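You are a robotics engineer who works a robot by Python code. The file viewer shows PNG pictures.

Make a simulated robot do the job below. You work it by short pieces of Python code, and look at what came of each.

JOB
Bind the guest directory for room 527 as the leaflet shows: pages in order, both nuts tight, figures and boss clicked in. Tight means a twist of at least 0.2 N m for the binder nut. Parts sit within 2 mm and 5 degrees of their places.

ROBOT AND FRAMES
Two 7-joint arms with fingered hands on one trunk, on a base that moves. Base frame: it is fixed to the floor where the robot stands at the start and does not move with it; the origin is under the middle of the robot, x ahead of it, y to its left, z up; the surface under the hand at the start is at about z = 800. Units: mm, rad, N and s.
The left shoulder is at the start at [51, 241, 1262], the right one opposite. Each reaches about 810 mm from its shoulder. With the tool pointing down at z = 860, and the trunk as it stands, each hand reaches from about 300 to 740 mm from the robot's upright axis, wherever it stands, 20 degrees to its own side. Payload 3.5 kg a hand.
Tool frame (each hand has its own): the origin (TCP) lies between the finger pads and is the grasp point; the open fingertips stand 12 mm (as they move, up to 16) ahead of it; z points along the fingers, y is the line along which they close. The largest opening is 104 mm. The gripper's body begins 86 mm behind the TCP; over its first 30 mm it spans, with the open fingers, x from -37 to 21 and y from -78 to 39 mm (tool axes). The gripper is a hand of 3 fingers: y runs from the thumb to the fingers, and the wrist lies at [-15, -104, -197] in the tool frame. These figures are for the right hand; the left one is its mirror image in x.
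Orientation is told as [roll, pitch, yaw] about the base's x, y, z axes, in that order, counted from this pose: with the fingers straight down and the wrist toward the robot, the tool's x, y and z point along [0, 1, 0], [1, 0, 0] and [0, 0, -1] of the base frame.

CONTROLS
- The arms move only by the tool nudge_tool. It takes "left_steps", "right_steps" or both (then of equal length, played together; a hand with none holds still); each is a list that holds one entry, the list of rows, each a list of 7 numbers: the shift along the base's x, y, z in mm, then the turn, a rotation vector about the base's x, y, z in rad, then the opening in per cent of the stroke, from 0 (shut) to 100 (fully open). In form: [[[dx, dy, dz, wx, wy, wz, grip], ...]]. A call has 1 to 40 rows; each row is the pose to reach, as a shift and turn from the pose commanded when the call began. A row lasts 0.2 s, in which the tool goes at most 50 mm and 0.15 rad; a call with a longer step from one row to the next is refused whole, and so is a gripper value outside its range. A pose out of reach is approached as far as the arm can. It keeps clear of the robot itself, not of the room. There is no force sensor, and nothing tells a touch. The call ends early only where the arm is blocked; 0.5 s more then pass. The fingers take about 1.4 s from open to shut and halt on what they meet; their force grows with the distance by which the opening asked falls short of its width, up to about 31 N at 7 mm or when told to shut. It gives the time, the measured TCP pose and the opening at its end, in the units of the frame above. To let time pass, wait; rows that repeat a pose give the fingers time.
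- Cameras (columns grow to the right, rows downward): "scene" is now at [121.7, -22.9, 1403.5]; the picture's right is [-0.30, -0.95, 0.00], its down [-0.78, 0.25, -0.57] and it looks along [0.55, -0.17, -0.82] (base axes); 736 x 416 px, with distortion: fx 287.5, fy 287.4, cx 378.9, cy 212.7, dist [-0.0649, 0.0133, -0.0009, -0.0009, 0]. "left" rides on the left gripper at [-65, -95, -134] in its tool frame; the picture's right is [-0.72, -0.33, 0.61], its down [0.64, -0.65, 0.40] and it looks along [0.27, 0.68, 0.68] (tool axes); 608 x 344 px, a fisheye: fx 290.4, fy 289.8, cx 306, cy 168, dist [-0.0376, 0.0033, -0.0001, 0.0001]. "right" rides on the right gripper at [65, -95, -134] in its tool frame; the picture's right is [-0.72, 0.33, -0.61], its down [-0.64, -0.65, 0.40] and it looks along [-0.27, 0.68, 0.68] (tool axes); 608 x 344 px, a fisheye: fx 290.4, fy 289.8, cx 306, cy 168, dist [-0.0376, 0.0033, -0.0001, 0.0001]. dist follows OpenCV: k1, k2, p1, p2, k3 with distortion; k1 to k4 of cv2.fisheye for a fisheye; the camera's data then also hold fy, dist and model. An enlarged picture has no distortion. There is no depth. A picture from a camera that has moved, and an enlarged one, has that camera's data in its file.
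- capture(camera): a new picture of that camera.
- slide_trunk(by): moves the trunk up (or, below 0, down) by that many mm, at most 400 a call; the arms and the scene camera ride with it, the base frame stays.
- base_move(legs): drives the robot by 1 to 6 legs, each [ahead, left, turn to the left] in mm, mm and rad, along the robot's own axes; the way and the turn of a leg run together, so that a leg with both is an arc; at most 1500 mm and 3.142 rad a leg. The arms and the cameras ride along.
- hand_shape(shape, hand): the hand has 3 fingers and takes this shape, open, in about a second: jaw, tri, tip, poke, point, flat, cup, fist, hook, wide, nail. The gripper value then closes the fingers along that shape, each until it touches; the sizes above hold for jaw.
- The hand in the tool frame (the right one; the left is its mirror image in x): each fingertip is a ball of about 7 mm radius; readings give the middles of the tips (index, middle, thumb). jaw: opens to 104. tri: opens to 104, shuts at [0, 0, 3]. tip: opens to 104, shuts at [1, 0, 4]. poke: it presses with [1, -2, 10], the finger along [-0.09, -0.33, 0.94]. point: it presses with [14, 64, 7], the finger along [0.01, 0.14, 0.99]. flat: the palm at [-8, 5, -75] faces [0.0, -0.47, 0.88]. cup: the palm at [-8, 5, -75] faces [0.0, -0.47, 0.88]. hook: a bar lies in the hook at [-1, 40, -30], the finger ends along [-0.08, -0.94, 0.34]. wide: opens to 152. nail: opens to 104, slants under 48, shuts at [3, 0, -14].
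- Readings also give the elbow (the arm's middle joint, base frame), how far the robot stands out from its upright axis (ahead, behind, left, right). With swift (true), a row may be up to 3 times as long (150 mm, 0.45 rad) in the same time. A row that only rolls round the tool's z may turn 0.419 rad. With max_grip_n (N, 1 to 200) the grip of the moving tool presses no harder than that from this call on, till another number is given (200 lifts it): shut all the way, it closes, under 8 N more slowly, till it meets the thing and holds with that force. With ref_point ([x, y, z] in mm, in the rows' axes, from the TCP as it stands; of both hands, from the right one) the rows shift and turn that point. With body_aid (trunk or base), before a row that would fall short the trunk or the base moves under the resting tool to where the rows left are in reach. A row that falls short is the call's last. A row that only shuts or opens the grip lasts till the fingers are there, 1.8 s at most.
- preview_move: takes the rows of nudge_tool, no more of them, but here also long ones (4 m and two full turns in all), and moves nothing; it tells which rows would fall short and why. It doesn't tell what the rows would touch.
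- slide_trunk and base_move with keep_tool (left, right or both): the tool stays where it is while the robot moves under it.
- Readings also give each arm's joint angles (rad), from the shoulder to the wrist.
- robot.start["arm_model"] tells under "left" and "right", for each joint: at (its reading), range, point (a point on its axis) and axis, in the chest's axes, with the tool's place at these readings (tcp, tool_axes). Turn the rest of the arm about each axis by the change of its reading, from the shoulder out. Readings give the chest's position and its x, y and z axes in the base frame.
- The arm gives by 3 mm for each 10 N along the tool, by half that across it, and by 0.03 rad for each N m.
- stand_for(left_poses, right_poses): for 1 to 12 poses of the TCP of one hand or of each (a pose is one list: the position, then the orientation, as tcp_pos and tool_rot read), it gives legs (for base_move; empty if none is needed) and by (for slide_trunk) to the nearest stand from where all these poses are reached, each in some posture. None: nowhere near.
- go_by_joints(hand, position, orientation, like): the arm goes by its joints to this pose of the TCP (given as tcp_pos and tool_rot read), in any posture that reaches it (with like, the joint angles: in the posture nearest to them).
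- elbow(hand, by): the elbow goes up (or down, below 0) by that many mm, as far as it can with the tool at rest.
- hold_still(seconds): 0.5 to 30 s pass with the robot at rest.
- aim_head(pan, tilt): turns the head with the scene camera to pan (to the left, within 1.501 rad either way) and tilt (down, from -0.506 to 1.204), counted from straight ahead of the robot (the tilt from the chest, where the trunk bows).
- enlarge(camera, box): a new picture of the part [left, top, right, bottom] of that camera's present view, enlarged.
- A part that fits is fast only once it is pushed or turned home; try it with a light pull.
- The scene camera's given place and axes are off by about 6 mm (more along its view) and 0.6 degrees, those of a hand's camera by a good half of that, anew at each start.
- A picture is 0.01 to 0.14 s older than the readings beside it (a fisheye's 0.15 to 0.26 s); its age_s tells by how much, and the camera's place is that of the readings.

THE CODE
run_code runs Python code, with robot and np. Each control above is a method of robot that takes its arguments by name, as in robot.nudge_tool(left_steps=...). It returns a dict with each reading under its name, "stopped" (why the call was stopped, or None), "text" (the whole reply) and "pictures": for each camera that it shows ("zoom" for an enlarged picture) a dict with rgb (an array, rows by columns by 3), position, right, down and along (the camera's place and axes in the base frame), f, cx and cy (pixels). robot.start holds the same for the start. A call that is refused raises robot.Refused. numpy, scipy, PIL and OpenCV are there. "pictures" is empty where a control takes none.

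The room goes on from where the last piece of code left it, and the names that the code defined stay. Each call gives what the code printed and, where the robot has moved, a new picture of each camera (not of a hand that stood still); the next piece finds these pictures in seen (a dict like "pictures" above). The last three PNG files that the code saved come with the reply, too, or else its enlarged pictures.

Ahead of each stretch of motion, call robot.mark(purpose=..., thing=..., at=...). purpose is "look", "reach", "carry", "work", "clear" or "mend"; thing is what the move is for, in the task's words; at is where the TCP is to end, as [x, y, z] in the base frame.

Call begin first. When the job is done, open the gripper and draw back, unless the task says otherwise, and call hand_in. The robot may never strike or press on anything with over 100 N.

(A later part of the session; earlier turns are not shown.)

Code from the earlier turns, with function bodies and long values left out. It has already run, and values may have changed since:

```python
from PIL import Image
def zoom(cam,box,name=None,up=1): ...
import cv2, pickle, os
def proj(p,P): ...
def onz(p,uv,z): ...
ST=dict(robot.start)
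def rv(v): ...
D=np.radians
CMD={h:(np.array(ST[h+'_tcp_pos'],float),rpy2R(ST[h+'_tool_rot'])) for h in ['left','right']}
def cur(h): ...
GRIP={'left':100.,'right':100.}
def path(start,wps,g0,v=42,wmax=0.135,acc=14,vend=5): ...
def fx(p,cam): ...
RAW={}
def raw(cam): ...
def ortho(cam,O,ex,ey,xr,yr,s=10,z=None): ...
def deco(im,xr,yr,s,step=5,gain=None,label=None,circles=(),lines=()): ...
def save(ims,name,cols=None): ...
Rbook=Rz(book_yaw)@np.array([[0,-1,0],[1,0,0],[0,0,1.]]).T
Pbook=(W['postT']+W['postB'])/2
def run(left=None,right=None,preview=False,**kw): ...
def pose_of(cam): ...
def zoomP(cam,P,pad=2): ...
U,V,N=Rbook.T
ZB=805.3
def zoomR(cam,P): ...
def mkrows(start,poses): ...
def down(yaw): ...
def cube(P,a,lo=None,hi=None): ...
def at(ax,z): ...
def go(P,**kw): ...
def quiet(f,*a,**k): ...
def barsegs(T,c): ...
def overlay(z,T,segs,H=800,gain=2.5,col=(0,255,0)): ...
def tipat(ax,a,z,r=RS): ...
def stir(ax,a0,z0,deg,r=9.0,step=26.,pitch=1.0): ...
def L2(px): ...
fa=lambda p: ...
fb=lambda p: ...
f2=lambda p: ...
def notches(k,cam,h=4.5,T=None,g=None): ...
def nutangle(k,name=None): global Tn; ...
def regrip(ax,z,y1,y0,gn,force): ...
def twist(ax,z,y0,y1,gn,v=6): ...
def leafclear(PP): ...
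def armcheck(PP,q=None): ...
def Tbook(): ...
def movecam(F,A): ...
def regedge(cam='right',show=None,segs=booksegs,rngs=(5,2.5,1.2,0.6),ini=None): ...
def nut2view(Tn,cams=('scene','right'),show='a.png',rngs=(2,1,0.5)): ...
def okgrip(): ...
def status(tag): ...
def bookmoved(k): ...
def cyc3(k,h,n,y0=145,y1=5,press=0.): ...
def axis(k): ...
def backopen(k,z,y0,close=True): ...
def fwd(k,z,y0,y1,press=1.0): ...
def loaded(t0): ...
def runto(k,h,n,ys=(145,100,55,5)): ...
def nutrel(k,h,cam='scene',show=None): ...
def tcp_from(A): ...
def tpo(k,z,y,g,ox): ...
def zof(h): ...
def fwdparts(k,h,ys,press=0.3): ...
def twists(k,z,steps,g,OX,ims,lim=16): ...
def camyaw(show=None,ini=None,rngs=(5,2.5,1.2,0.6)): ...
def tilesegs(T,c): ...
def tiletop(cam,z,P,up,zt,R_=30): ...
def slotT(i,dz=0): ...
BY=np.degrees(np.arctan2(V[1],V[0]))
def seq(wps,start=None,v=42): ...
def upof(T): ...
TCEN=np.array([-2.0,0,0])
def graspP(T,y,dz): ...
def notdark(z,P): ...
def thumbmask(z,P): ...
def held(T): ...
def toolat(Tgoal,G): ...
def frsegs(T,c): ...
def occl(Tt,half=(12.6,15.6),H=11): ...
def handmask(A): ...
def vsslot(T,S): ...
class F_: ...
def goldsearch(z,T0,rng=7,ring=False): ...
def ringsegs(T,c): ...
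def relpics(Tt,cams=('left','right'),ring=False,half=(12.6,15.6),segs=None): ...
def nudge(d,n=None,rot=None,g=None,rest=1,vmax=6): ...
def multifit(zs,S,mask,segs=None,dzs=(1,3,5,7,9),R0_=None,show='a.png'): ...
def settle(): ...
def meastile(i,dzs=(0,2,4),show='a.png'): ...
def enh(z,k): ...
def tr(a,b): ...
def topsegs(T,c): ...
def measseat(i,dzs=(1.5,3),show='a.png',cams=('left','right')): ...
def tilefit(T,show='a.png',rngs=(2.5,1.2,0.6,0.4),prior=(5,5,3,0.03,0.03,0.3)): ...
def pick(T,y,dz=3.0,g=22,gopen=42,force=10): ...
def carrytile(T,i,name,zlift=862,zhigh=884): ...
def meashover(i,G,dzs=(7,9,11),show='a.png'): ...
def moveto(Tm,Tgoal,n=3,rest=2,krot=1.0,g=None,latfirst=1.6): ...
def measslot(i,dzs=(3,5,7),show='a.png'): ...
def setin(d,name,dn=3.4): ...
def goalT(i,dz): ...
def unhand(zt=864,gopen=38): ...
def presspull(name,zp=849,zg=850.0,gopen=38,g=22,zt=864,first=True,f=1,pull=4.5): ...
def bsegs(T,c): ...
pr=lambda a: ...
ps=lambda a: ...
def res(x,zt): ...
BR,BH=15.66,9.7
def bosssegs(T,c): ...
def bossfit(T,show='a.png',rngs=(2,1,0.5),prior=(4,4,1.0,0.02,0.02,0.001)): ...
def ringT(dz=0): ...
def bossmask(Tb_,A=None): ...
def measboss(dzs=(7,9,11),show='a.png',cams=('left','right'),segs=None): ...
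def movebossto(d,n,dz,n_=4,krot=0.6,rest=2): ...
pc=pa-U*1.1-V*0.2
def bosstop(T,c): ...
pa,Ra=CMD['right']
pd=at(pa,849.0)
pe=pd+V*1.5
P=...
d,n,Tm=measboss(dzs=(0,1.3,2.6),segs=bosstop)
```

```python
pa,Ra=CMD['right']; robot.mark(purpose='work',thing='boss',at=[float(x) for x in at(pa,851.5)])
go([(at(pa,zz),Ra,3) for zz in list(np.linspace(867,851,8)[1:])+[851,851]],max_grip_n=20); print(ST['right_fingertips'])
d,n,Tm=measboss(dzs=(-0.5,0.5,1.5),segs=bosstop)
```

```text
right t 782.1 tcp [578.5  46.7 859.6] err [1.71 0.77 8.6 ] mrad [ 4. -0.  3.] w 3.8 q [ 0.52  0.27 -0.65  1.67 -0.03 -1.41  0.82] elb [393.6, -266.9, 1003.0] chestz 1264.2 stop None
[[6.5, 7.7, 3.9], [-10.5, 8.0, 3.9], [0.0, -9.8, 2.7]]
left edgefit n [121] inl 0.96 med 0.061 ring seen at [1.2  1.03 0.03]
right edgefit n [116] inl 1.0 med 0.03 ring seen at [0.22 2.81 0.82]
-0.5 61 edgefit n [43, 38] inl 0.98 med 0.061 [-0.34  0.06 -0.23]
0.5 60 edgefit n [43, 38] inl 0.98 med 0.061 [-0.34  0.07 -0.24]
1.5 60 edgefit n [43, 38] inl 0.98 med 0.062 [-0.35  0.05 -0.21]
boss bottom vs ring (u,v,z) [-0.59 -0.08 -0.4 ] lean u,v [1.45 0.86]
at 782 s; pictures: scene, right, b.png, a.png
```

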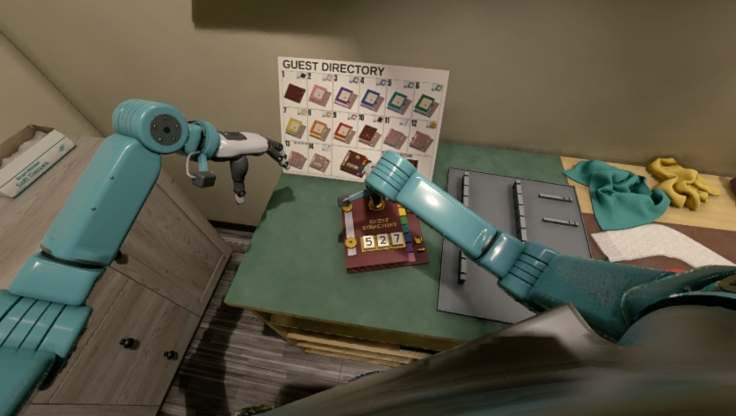

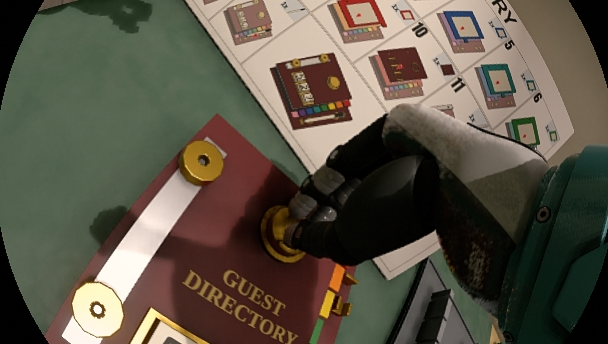

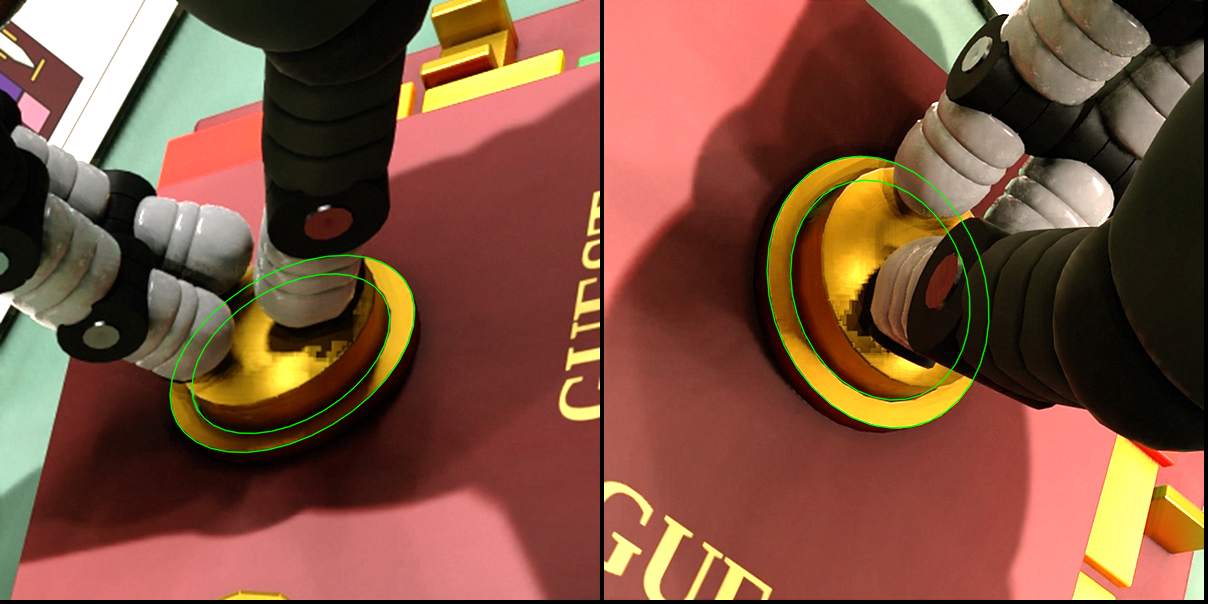

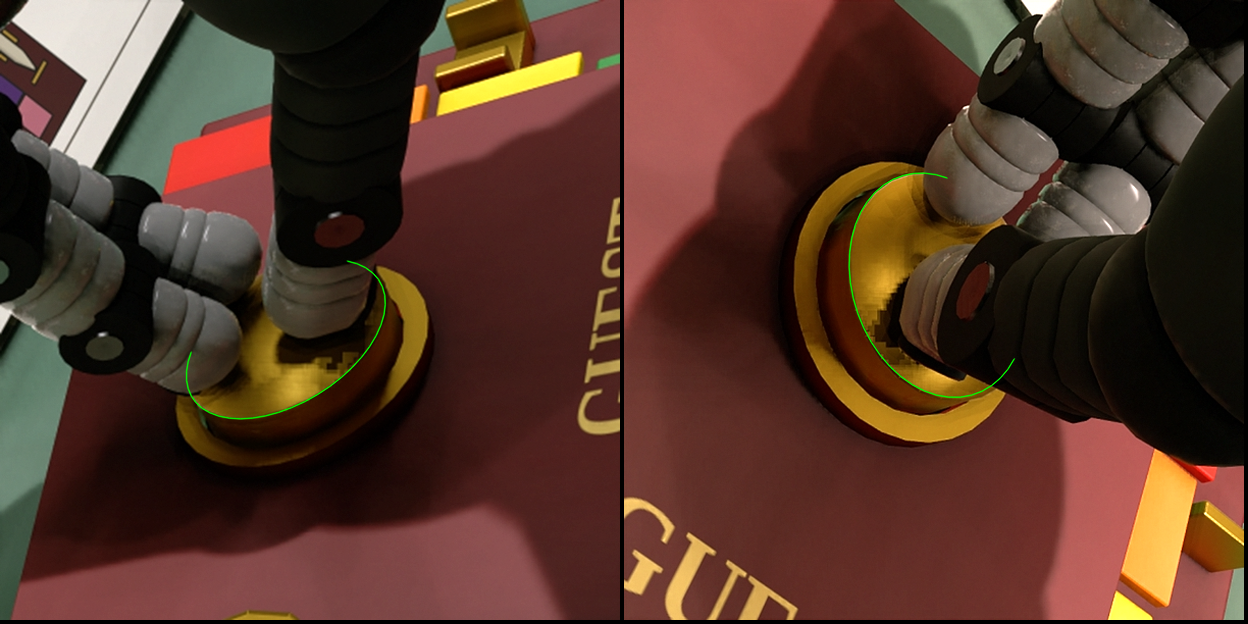

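```python
pa,Ra=CMD['right']; pc=pa-V*1.3; zg=848.6
P=[(at(pa,855),Ra,4),(at(pa,862),Ra,8),(at(pc,865),Ra,22),(at(pc,865),Ra,36),(at(pc,860),Ra,38),(at(pc,853),Ra,38),(at(pc,zg+0.6),Ra,36),(at(pc,zg),Ra,33)]
go(P); go([(at(pc,zg),Ra,22)]*5,max_grip_n=1.5); print(ST['right_fingertips'])
go([(at(pc,zg+dz),Ra,22) for dz in (0.9,1.8,2.7,3.6,4.2,4.2,4.2)])
d,n,Tm=measboss(dzs=(-0.5,1,2.5),segs=bosstop)
```

```text
right t 784.9 tcp [576.9  44.8 847.9] err [ 1.3 -0.6 -0.7] mrad [-2.  2.  2.] w 32.7 q [ 0.5   0.26 -0.65  1.65 -0.04 -1.39  0.83] elb [390.8, -270.1, 1002.4] chestz 1264.8 stop None
right t 786.2 tcp [577.1  45.  848.1] err [ 1.5 -0.4 -0.5] mrad [-2.  2.  2.] w 29.1 q [ 0.5   0.26 -0.65  1.65 -0.04 -1.39  0.83] elb [390.1, -268.2, 1000.7] chestz 1264.7 stop None
[[5.8, 21.0, 4.1], [-11.3, 22.3, 4.2], [0.3, -22.2, 3.7]]
right t 787.7 tcp [577.2  45.2 852.9] err [ 1.6 -0.2  0.1] mrad [-2.  2.  2.] w 29.1 q [ 0.5   0.26 -0.65  1.66 -0.04 -1.4   0.83] elb [389.6, -267.3, 1001.2] chestz 1264.8 stop None
left edgefit n [96] inl 0.82 med 0.066 ring seen at [ 0.48  0.31 -0.  ]
right edgefit n [88] inl 0.99 med 0.044 ring seen at [0.33 3.38 0.79]
-0.5 52 edgefit n [37, 34] inl 0.96 med 0.058 [-0.53 -0.2   0.39]
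1 51 edgefit n [37, 34] inl 0.96 med 0.074 [-0.51 -0.15  0.35]
2.5 54 edgefit n [37, 35] inl 0.96 med 0.071 [-0.54 -0.21  0.47]
boss bottom vs ring (u,v,z) [-0.33 -0.36  0.44] lean u,v [-1.06  1.04]
at 788 s; pictures: scene, right, b.png, a.png
```

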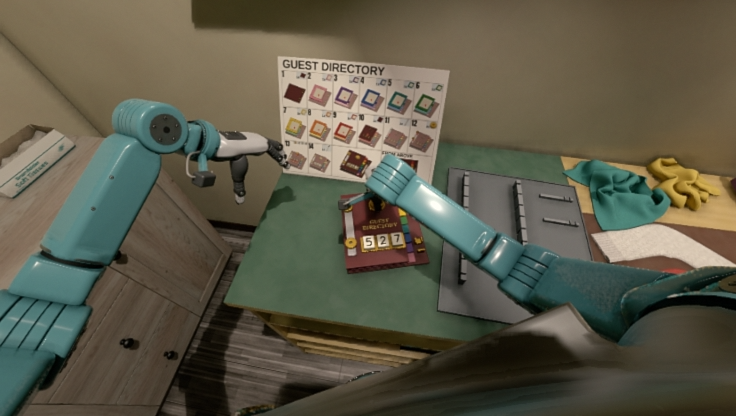

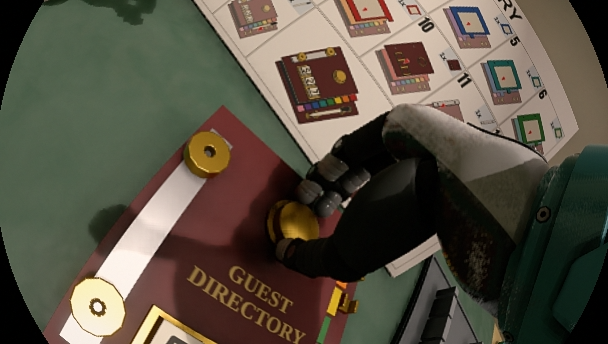

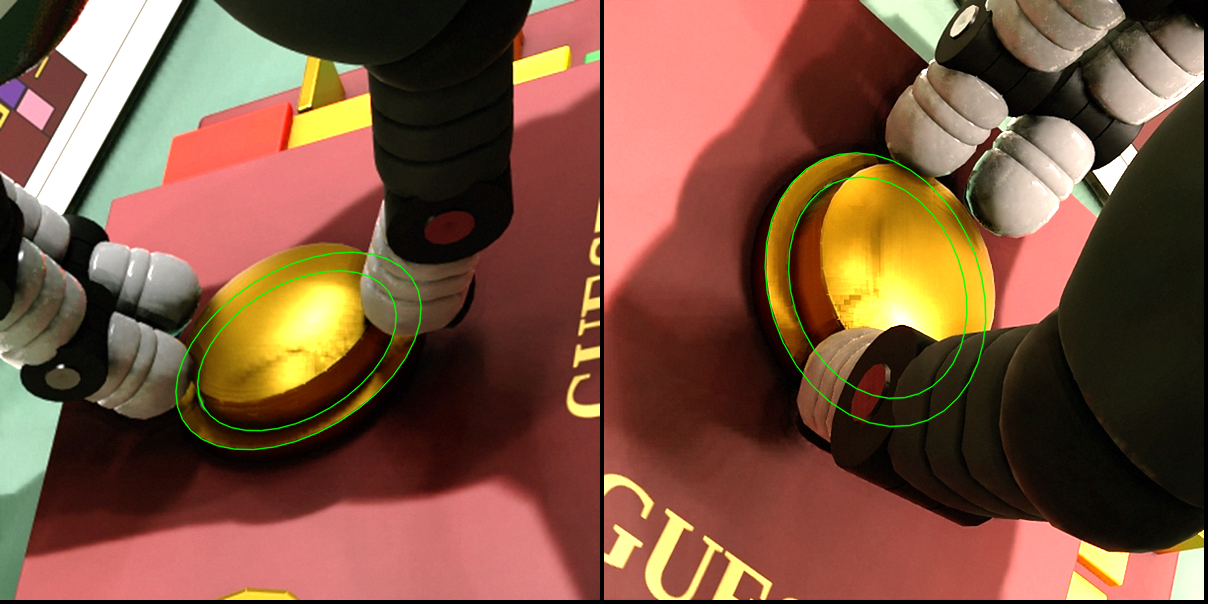

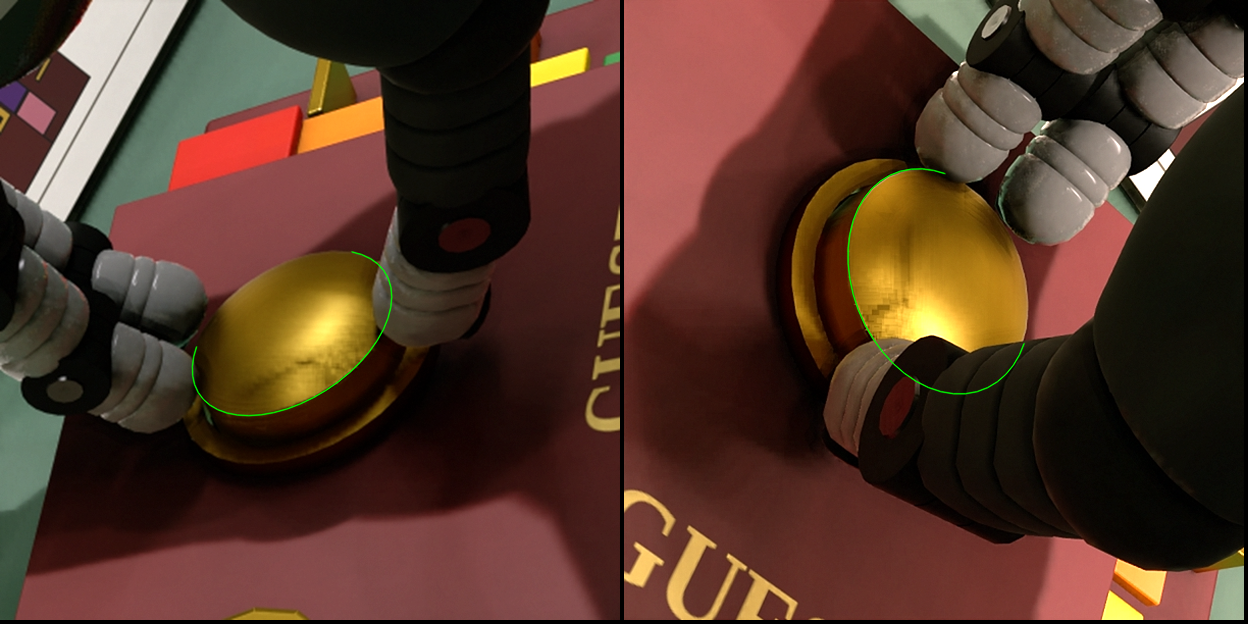

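```python
import inspect
print({k:v for k,v in ST.items() if 'right' in k or 'chest' in k or 'head' in k})
print(U,V,Pbook,BY,ZB)
a=raw('scene'); b=raw('left'); c_=raw('right')
save([a['rgb'],b['rgb'],c_['rgb']],'a.png',2)
```

```text
{'right_tcp_pos': [577.2, 45.2, 852.9], 'right_tool_rot': [-0.021, -0.013, 0.42], 'right_grip_width': 29.1, 'right_shape': 'jaw', 'right_fingertips': [[5.8, 21.0, 4.1], [-11.3, 22.3, 4.2], [-0.1, -20.3, 3.3]], 'right_joint angles': [0.503, 0.262, -0.646, 1.66, -0.037, -1.396, 0.826], 'right_elbow': [389.6, -267.3, 1001.2], 'robot x, y, heading': [62.6, -130.2, 0.602], 'chest position': [87.7, -110.7, 1264.8], 'chest axes': [[0.8206, 0.565, -0.0855], [-0.5671, 0.8236, 0.0], [0.0705, 0.0485, 0.9963]], 'head pan, tilt': [-0.307, 0.96], "right joints allow a turn about the tool's z of": [1.745, -2.269]}
[ 0.41 -0.91  0.  ] [0.91 0.41 0.  ] [496.74  83.95 848.58] 23.933162857232016 805.3
at 788 s; pictures: a.png
```

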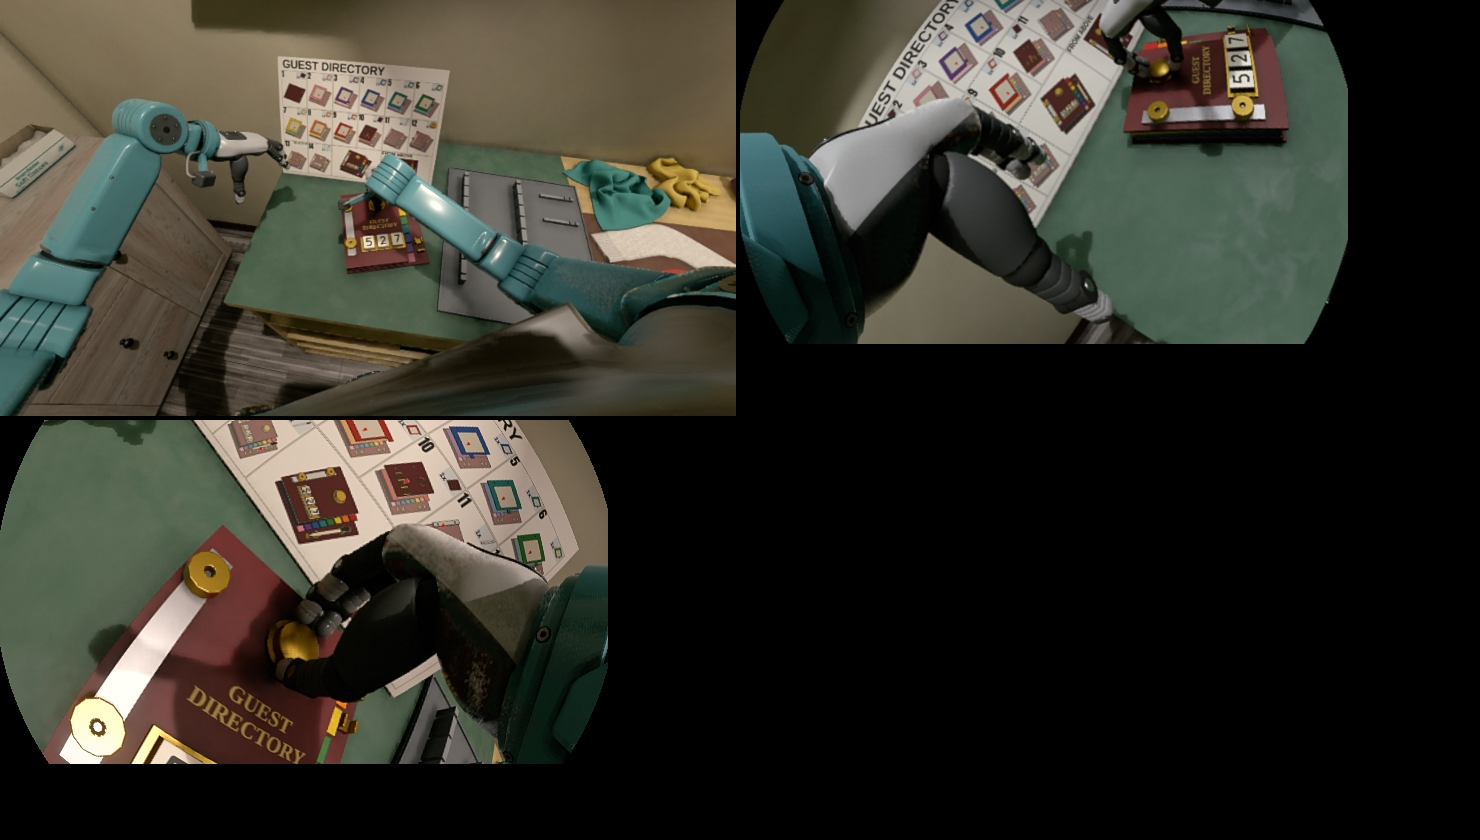

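```python
B0=np.array([Pbook[0],Pbook[1],0.])
def bk(u,v,z): return B0+U*u+V*v+np.array([0,0,z])
print(bk(159,45,815),bk(159,-45,815))
z1=zoom('right',[265,35,370,135])
z2=zoomR('right',cube(bk(159,50,812),28,-8,12))
z3=zoomP('scene',cube(bk(159,-50,812),28,-8,12))
def rs(z,H=620): 
    im=Image.fromarray(z['rgb']); s=H/im.height; a=np.array(im.resize((int(im.width*s),H),Image.LANCZOS)).astype(float); return np.clip(a*min(235/np.percentile(a,99),2.5),0,255).astype(np.uint8)
save([rs(z1),rs(z2),rs(z3)],'a.png',2)
```

```text
[602.37 -43.12 815.  ] [520.11 -79.63 815.  ]
at 788 s; pictures: none, as the robot has not moved
```

View a.png

```text
The path a.png is not an absolute path, it should start with `/`. Maybe you meant /a.png?
```

```python
import os; print(os.getcwd())
save([rs(z1,560),rs(z2,560),rs(z3,560)],'b.png',2)
print(Image.open('b.png').size, Image.open('a.png').size)
```

```text
/workdir/runs/start0
(1988, 1128) (2200, 1248)
at 788 s; pictures: b.png
```

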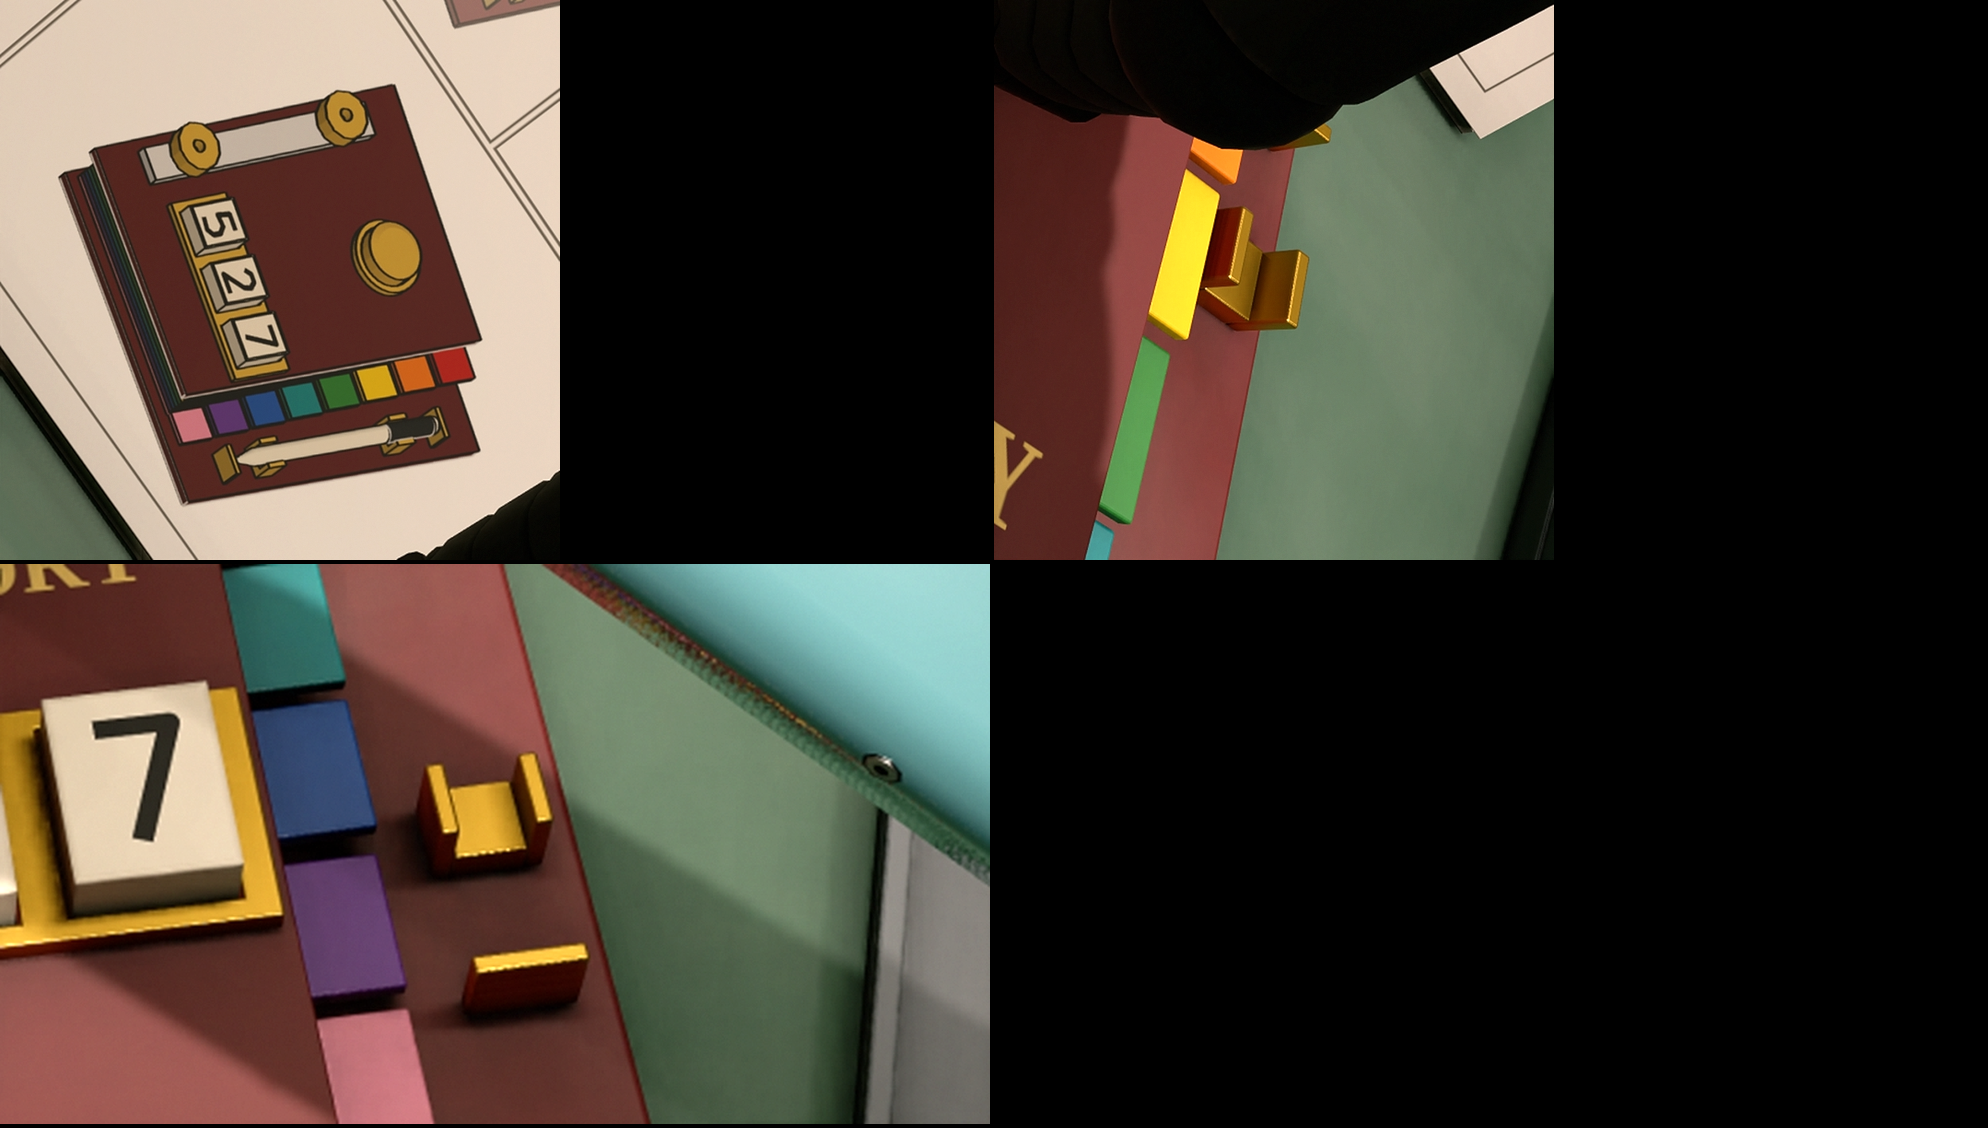

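```python
z3=zoomP('scene',cube(bk(159,-57,812),18,-8,12)); z2=zoomR('right',cube(bk(159,45,815),14,-10,10))
print(z3['rgb'].shape,z2['rgb'].shape)
def big(z,k): 
    a=cv2.resize(z['rgb'],None,fx=k,fy=k,interpolation=cv2.INTER_CUBIC).astype(float)/255; return (np.clip(a*1.25,0,1)**0.7*255).astype(np.uint8)
Image.fromarray(big(z3,2)).save('a.png'); Image.fromarray(big(z2,2)).save('b.png')
```

```text
(416, 736, 3) (608, 608, 3)
at 788 s; pictures: a.png, b.png
```

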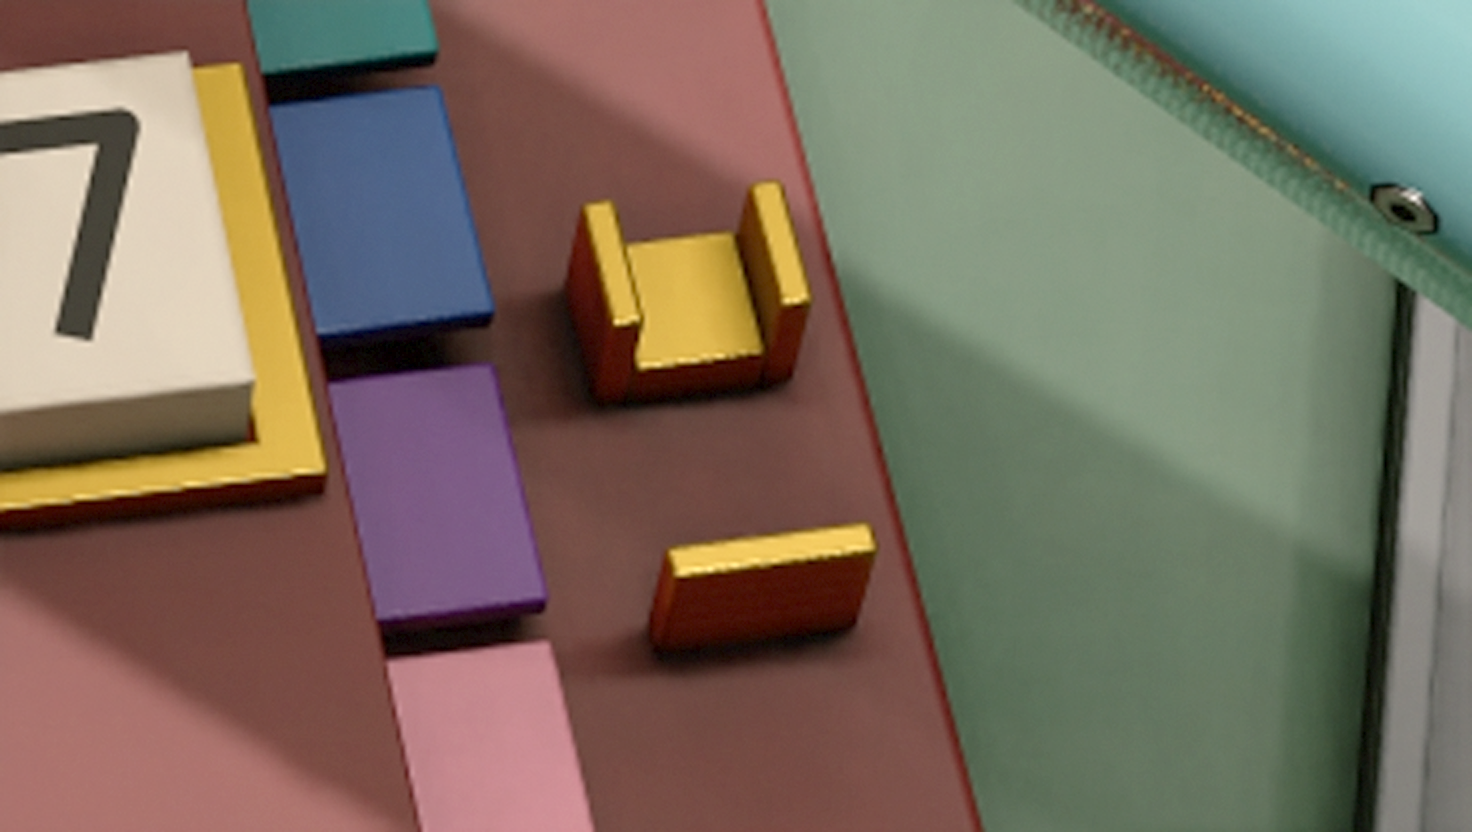

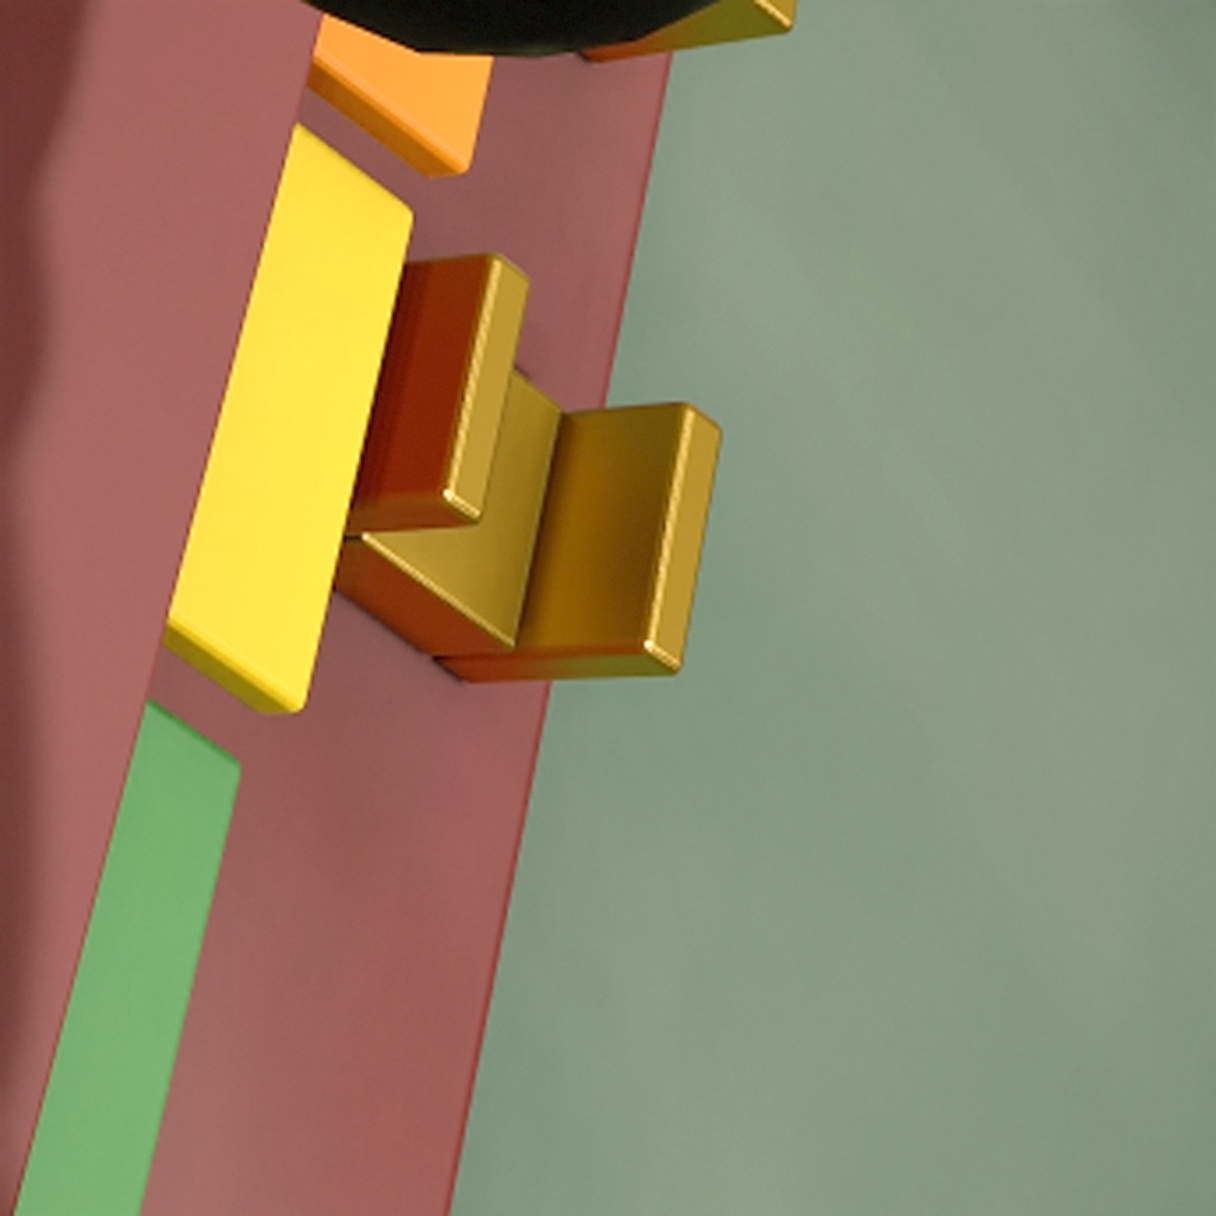

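```python
def uvz(P): P=np.atleast_2d(P); return np.c_[(P-B0)@U,(P-B0)@V,P[:,2]]
def px(p,k=2): return (np.array(p,float)+.5)/k-.5
def vert(z,pb,pt,zb):
    b=onz(z,px([pb]),zb)[0]; hs=np.arange(0,30,0.05); e=np.linalg.norm(proj(z,b+np.outer(hs,[0,0,1]))-px(pt),axis=1); return uvz(b)[0].round(1),hs[e.argmin()].round(1),e.min().round(1)
print('scene near clip')
for pb,pt in [((598,404),(613,326)),((792,380),(810,303)),((762,384),(762,353)),((655,650),(673,576)),((856,628),(877,552))]: print(vert(z3,pb,pt,ZB))
print('right far clip')
for pb,pt in [((466,682),(682,672)),((435,657),(648,645)),((435,657),(515,648)),((594,62),(793,28))]: print(vert(z2,pb,pt,ZB+0.8))
for h in (14,15,16):
    print(h,uvz(onz(z3,px([(585,204),(611,201),(640,322),(613,326),(751,184),(779,181),(810,303),(783,306)]),ZB+h)).round(1)[:,:2].tolist())
    print(h,uvz(onz(z2,px([(495,253),(529,277),(481,520),(445,494),(686,402),(722,428),(682,672),(646,645)]),ZB+0.8+h)).round(1)[:,:2].tolist())
```

```text
scene near clip
(array([150. , -51. , 805.3]), np.float64(13.1), np.float64(0.9))
(array([166.5, -51. , 805.3]), np.float64(12.9), np.float64(0.8))
(array([163.9, -51. , 805.3]), np.float64(5.0), np.float64(3.7))
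(array([149.9, -73.8, 805.3]), np.float64(12.9), np.float64(0.1))
(array([166.5, -74.1, 805.3]), np.float64(13.2), np.float64(0.2))
right far clip
(array([161.6,  41.6, 806.1]), np.float64(13.7), np.float64(1.1))
(array([159.3,  41.7, 806.1]), np.float64(13.6), np.float64(1.6))
(array([159.3,  41.7, 806.1]), np.float64(5.2), np.float64(2.9))
(array([161.4,  73.3, 806.1]), np.float64(13.6), np.float64(1.5))
14 [[149.8, -39.8], [152.0, -39.9], [152.0, -51.3], [149.7, -51.4], [163.8, -39.9], [166.1, -39.9], [166.1, -51.5], [163.8, -51.5]]
14 [[144.6, 52.5], [147.0, 52.6], [147.2, 41.5], [144.8, 41.4], [158.4, 52.6], [161.0, 52.7], [161.3, 41.5], [158.7, 41.5]]
15 [[149.6, -40.4], [151.8, -40.4], [151.7, -51.9], [149.5, -51.9], [163.5, -40.4], [165.9, -40.5], [165.8, -52.0], [163.6, -52.0]]
15 [[143.7, 51.9], [146.1, 52.1], [146.3, 40.9], [143.9, 40.9], [157.4, 52.0], [160.0, 52.1], [160.2, 41.0], [157.7, 41.0]]
16 [[149.4, -40.9], [151.5, -41.0], [151.5, -52.4], [149.2, -52.5], [163.3, -41.0], [165.6, -41.0], [165.6, -52.6], [163.3, -52.5]]
16 [[142.8, 51.4], [145.1, 51.5], [145.4, 40.4], [143.0, 40.4], [156.4, 51.4], [159.0, 51.5], [159.2, 40.5], [156.7, 40.5]]
at 788 s; pictures: none, as the robot has not moved
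```

```python
p,R=cur('right')
xr=(-70,70); yr=(-25,85)
im=ortho('left',p,R[:,1],-R[:,2],xr,yr,s=8)
im=(np.clip(im/255.*1.6,0,1)**0.6*255).astype(np.uint8)
Image.fromarray(deco(im,xr,yr,8,step=10,gain=1,circles=[(t[1],-t[2],7) for t in ST['right_fingertips']])).save('a.png')
print(pose_of('left')['position'],(pose_of('left')['position']-p)@R)
for h in (6,9,12,15,18,21,24,27,30):
    print(h,uvz(onz(z3,px([(437,50),(440,86),(492,312),(495,366),(545,600),(551,643),(268,75),(390,660)]),ZB+h)).round(1)[:,:2].tolist())
print(uvz(onz(z3,px([(762,0),(985,830)]),ZB)).round(1))
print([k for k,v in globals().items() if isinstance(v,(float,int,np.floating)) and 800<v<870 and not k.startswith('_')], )
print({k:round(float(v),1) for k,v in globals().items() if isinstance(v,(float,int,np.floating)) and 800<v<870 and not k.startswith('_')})
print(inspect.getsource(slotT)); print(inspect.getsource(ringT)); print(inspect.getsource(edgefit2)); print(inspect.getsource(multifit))
```

```text
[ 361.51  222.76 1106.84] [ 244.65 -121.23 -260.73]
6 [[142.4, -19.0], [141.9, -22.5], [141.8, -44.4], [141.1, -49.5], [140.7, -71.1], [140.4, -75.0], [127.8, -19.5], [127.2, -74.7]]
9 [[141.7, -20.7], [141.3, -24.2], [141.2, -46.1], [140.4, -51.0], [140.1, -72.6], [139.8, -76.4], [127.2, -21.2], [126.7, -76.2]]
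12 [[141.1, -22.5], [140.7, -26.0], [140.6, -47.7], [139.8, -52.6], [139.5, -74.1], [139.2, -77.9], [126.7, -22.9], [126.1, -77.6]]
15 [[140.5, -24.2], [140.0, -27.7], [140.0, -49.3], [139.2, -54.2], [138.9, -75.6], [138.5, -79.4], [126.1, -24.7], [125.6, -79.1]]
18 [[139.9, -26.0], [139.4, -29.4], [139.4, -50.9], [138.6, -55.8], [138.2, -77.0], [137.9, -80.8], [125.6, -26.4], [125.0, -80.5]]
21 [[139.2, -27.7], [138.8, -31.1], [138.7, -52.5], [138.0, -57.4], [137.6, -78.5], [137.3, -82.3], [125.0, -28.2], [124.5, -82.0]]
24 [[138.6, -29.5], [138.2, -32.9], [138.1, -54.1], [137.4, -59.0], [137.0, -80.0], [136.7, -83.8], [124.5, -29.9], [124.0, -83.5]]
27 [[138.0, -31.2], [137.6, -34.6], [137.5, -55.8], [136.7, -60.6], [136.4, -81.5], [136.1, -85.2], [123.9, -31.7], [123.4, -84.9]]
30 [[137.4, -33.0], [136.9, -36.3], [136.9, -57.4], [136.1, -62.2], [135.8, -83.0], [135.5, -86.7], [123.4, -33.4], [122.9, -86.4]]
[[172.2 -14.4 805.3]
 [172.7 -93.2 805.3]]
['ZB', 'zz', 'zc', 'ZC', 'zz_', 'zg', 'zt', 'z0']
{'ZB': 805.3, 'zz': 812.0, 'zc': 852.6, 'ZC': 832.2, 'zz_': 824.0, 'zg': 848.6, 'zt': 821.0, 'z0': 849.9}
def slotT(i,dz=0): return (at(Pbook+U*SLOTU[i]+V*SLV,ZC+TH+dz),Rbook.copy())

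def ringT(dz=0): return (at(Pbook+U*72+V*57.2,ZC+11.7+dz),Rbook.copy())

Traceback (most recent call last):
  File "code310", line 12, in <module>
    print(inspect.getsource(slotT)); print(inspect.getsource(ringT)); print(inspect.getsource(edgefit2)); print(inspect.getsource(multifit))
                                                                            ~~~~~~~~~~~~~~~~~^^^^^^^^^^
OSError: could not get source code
at 788 s; pictures: a.png
```

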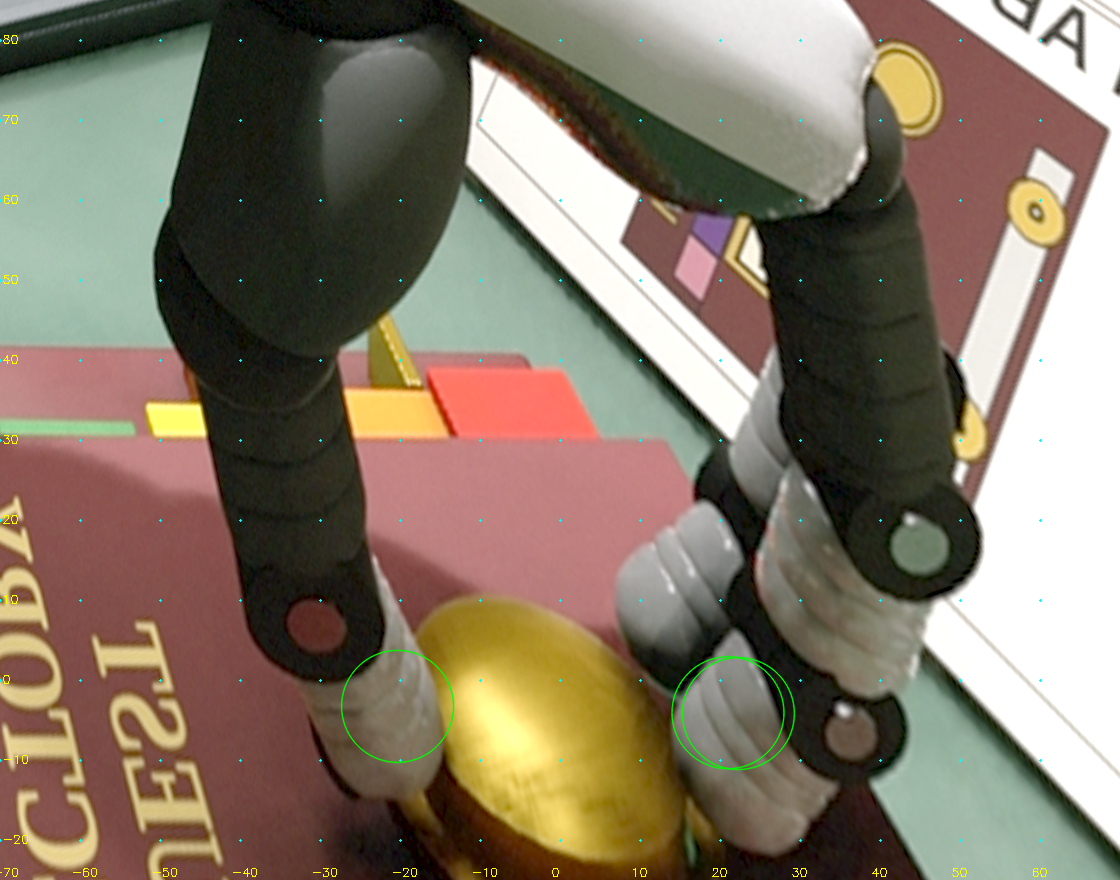

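```python
ks=[k for k in RAW if k[0]=='scene']; print([k[1] for k in ks][-40:])
kr=[k for k in RAW if k[0]=='right']; print([k[1] for k in kr][-40:])
penc=np.array([496,-428,812.])
ims=[]
for k in ks[-36::4]:
    F=fx(RAW[k],'scene'); uv=proj(F,[penc])[0].astype(int); a=F['rgb'][max(uv[1]-60,0):uv[1]+60,max(uv[0]-70,0):uv[0]+70]
    if a.size: a=cv2.resize(a,None,fx=4,fy=4,interpolation=cv2.INTER_CUBIC); cv2.putText(a,str(k[1]),(5,20),0,0.7,(255,255,0),2); ims.append(a)
save(ims,'a.png',3)
```

```text
[4.7, 162.1, 182.8, 189.5, 192.2, 208.5, 212.0, 240.1, 372.9, 421.9, 787.7]
[660.9, 661.6, 662.1, 663.0, 667.4, 669.5, 670.8, 674.7, 676.0, 682.7, 685.4, 691.1, 692.1, 696.4, 703.4, 704.7, 706.0, 707.5, 710.1, 714.1, 715.2, 716.7, 718.4, 729.5, 734.5, 737.6, 741.9, 743.2, 744.9, 756.3, 762.0, 763.9, 765.4, 767.0, 772.9, 774.2, 775.9, 780.1, 782.1, 787.7]
at 788 s; pictures: a.png
```

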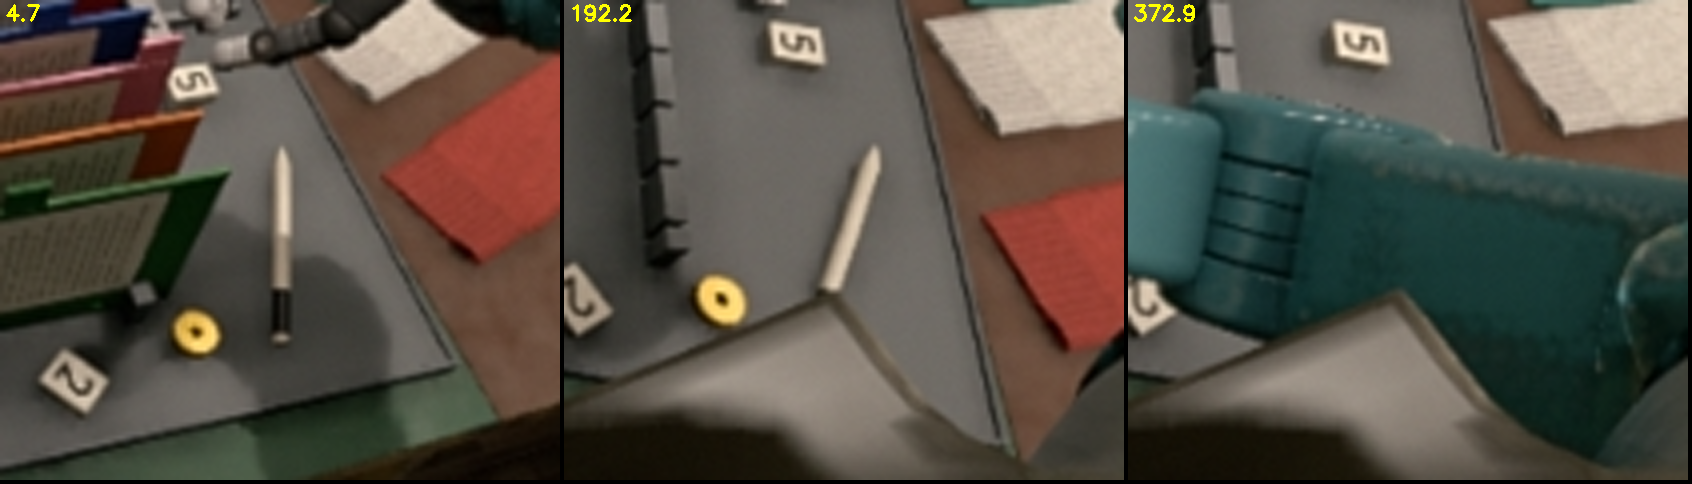

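```python
pa,Ra=CMD['right']
tipd=np.array([np.cos(D(-19.7)),np.sin(D(-19.7)),0]); pgrip=np.array([495,-429,812.])+tipd*14
Rg=down(70.3); ph=at(pgrip,852)-Rg@TCEN
P0=[(pa,Ra,32),(at(pa,pa[2]+3),Ra,38)]
P1=path((at(pa,pa[2]+3),Ra),[dict(p=at(pa,895),R=Ra,g=38,r=20),dict(p=at(ph,895),R=Rg,g=32,r=35),dict(p=ph,R=Rg,g=32,v=20)],38,v=45)
PP=P0+P1; print(len(PP)); run(right=mkrows(CMD['right'],PP),preview=True); armcheck(PP)
Rp=rv(V*D(15))@down(BY-90); print('tool z',Rp[:,2],'U',U)
pp=bk(158,-14,822)
P2=[(at(ph,822),Rg,20),(at(ph,880),Rg,20),(at(pp,880),Rp,20),(pp,Rp,20)]
r=robot.preview_move(right_steps=[mkrows(CMD['right'],[(at(pa,895),Ra,38),(at(ph,895),Rg,38)]+P2)]); print(r['text'][:700])
P3=path((at(ph,822),Rg),[dict(p=at(ph,880),R=Rg,g=5,r=25),dict(p=at(pp,880),R=Rp,g=5,r=25),dict(p=pp,R=Rp,g=5)],5,v=45)
armcheck(PP+P3)
```

```text
17
17 rows; every row is in reach
left clear 132 leaflet 75 ik err 0.4 max joint speed 2.7 min|q6| 0.57 q end [-1.07  0.82  0.76  1.81  1.82 -0.89 -1.3 ] elbow [ 235. -583. 1165.]
tool z [-0.1   0.24 -0.97] U [ 0.41 -0.91  0.  ]
right hand would fall short: row 5, 6 (row 5: the arm would meet the robot's body; short by 41.0 mm and 0.279 rad; another posture of the arm reaches the last pose; with body_aid the robot looks for a place from which the rows are in reach)
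right fingertips at the last pose, as now bent (base frame): [[562.0, -82.0, 812.0], [547.0, -89.0, 812.0], [541.0, -47.0, 824.0]]
left clear 132 leaflet 75 ik err 29.8 max joint speed 2.7 min|q6| 0.57 q end [ 0.35 -0.23  0.02  1.61 -0.64 -1.9   1.6 ] elbow [ 287. -182.  986.]
at 788 s; pictures: scene
```

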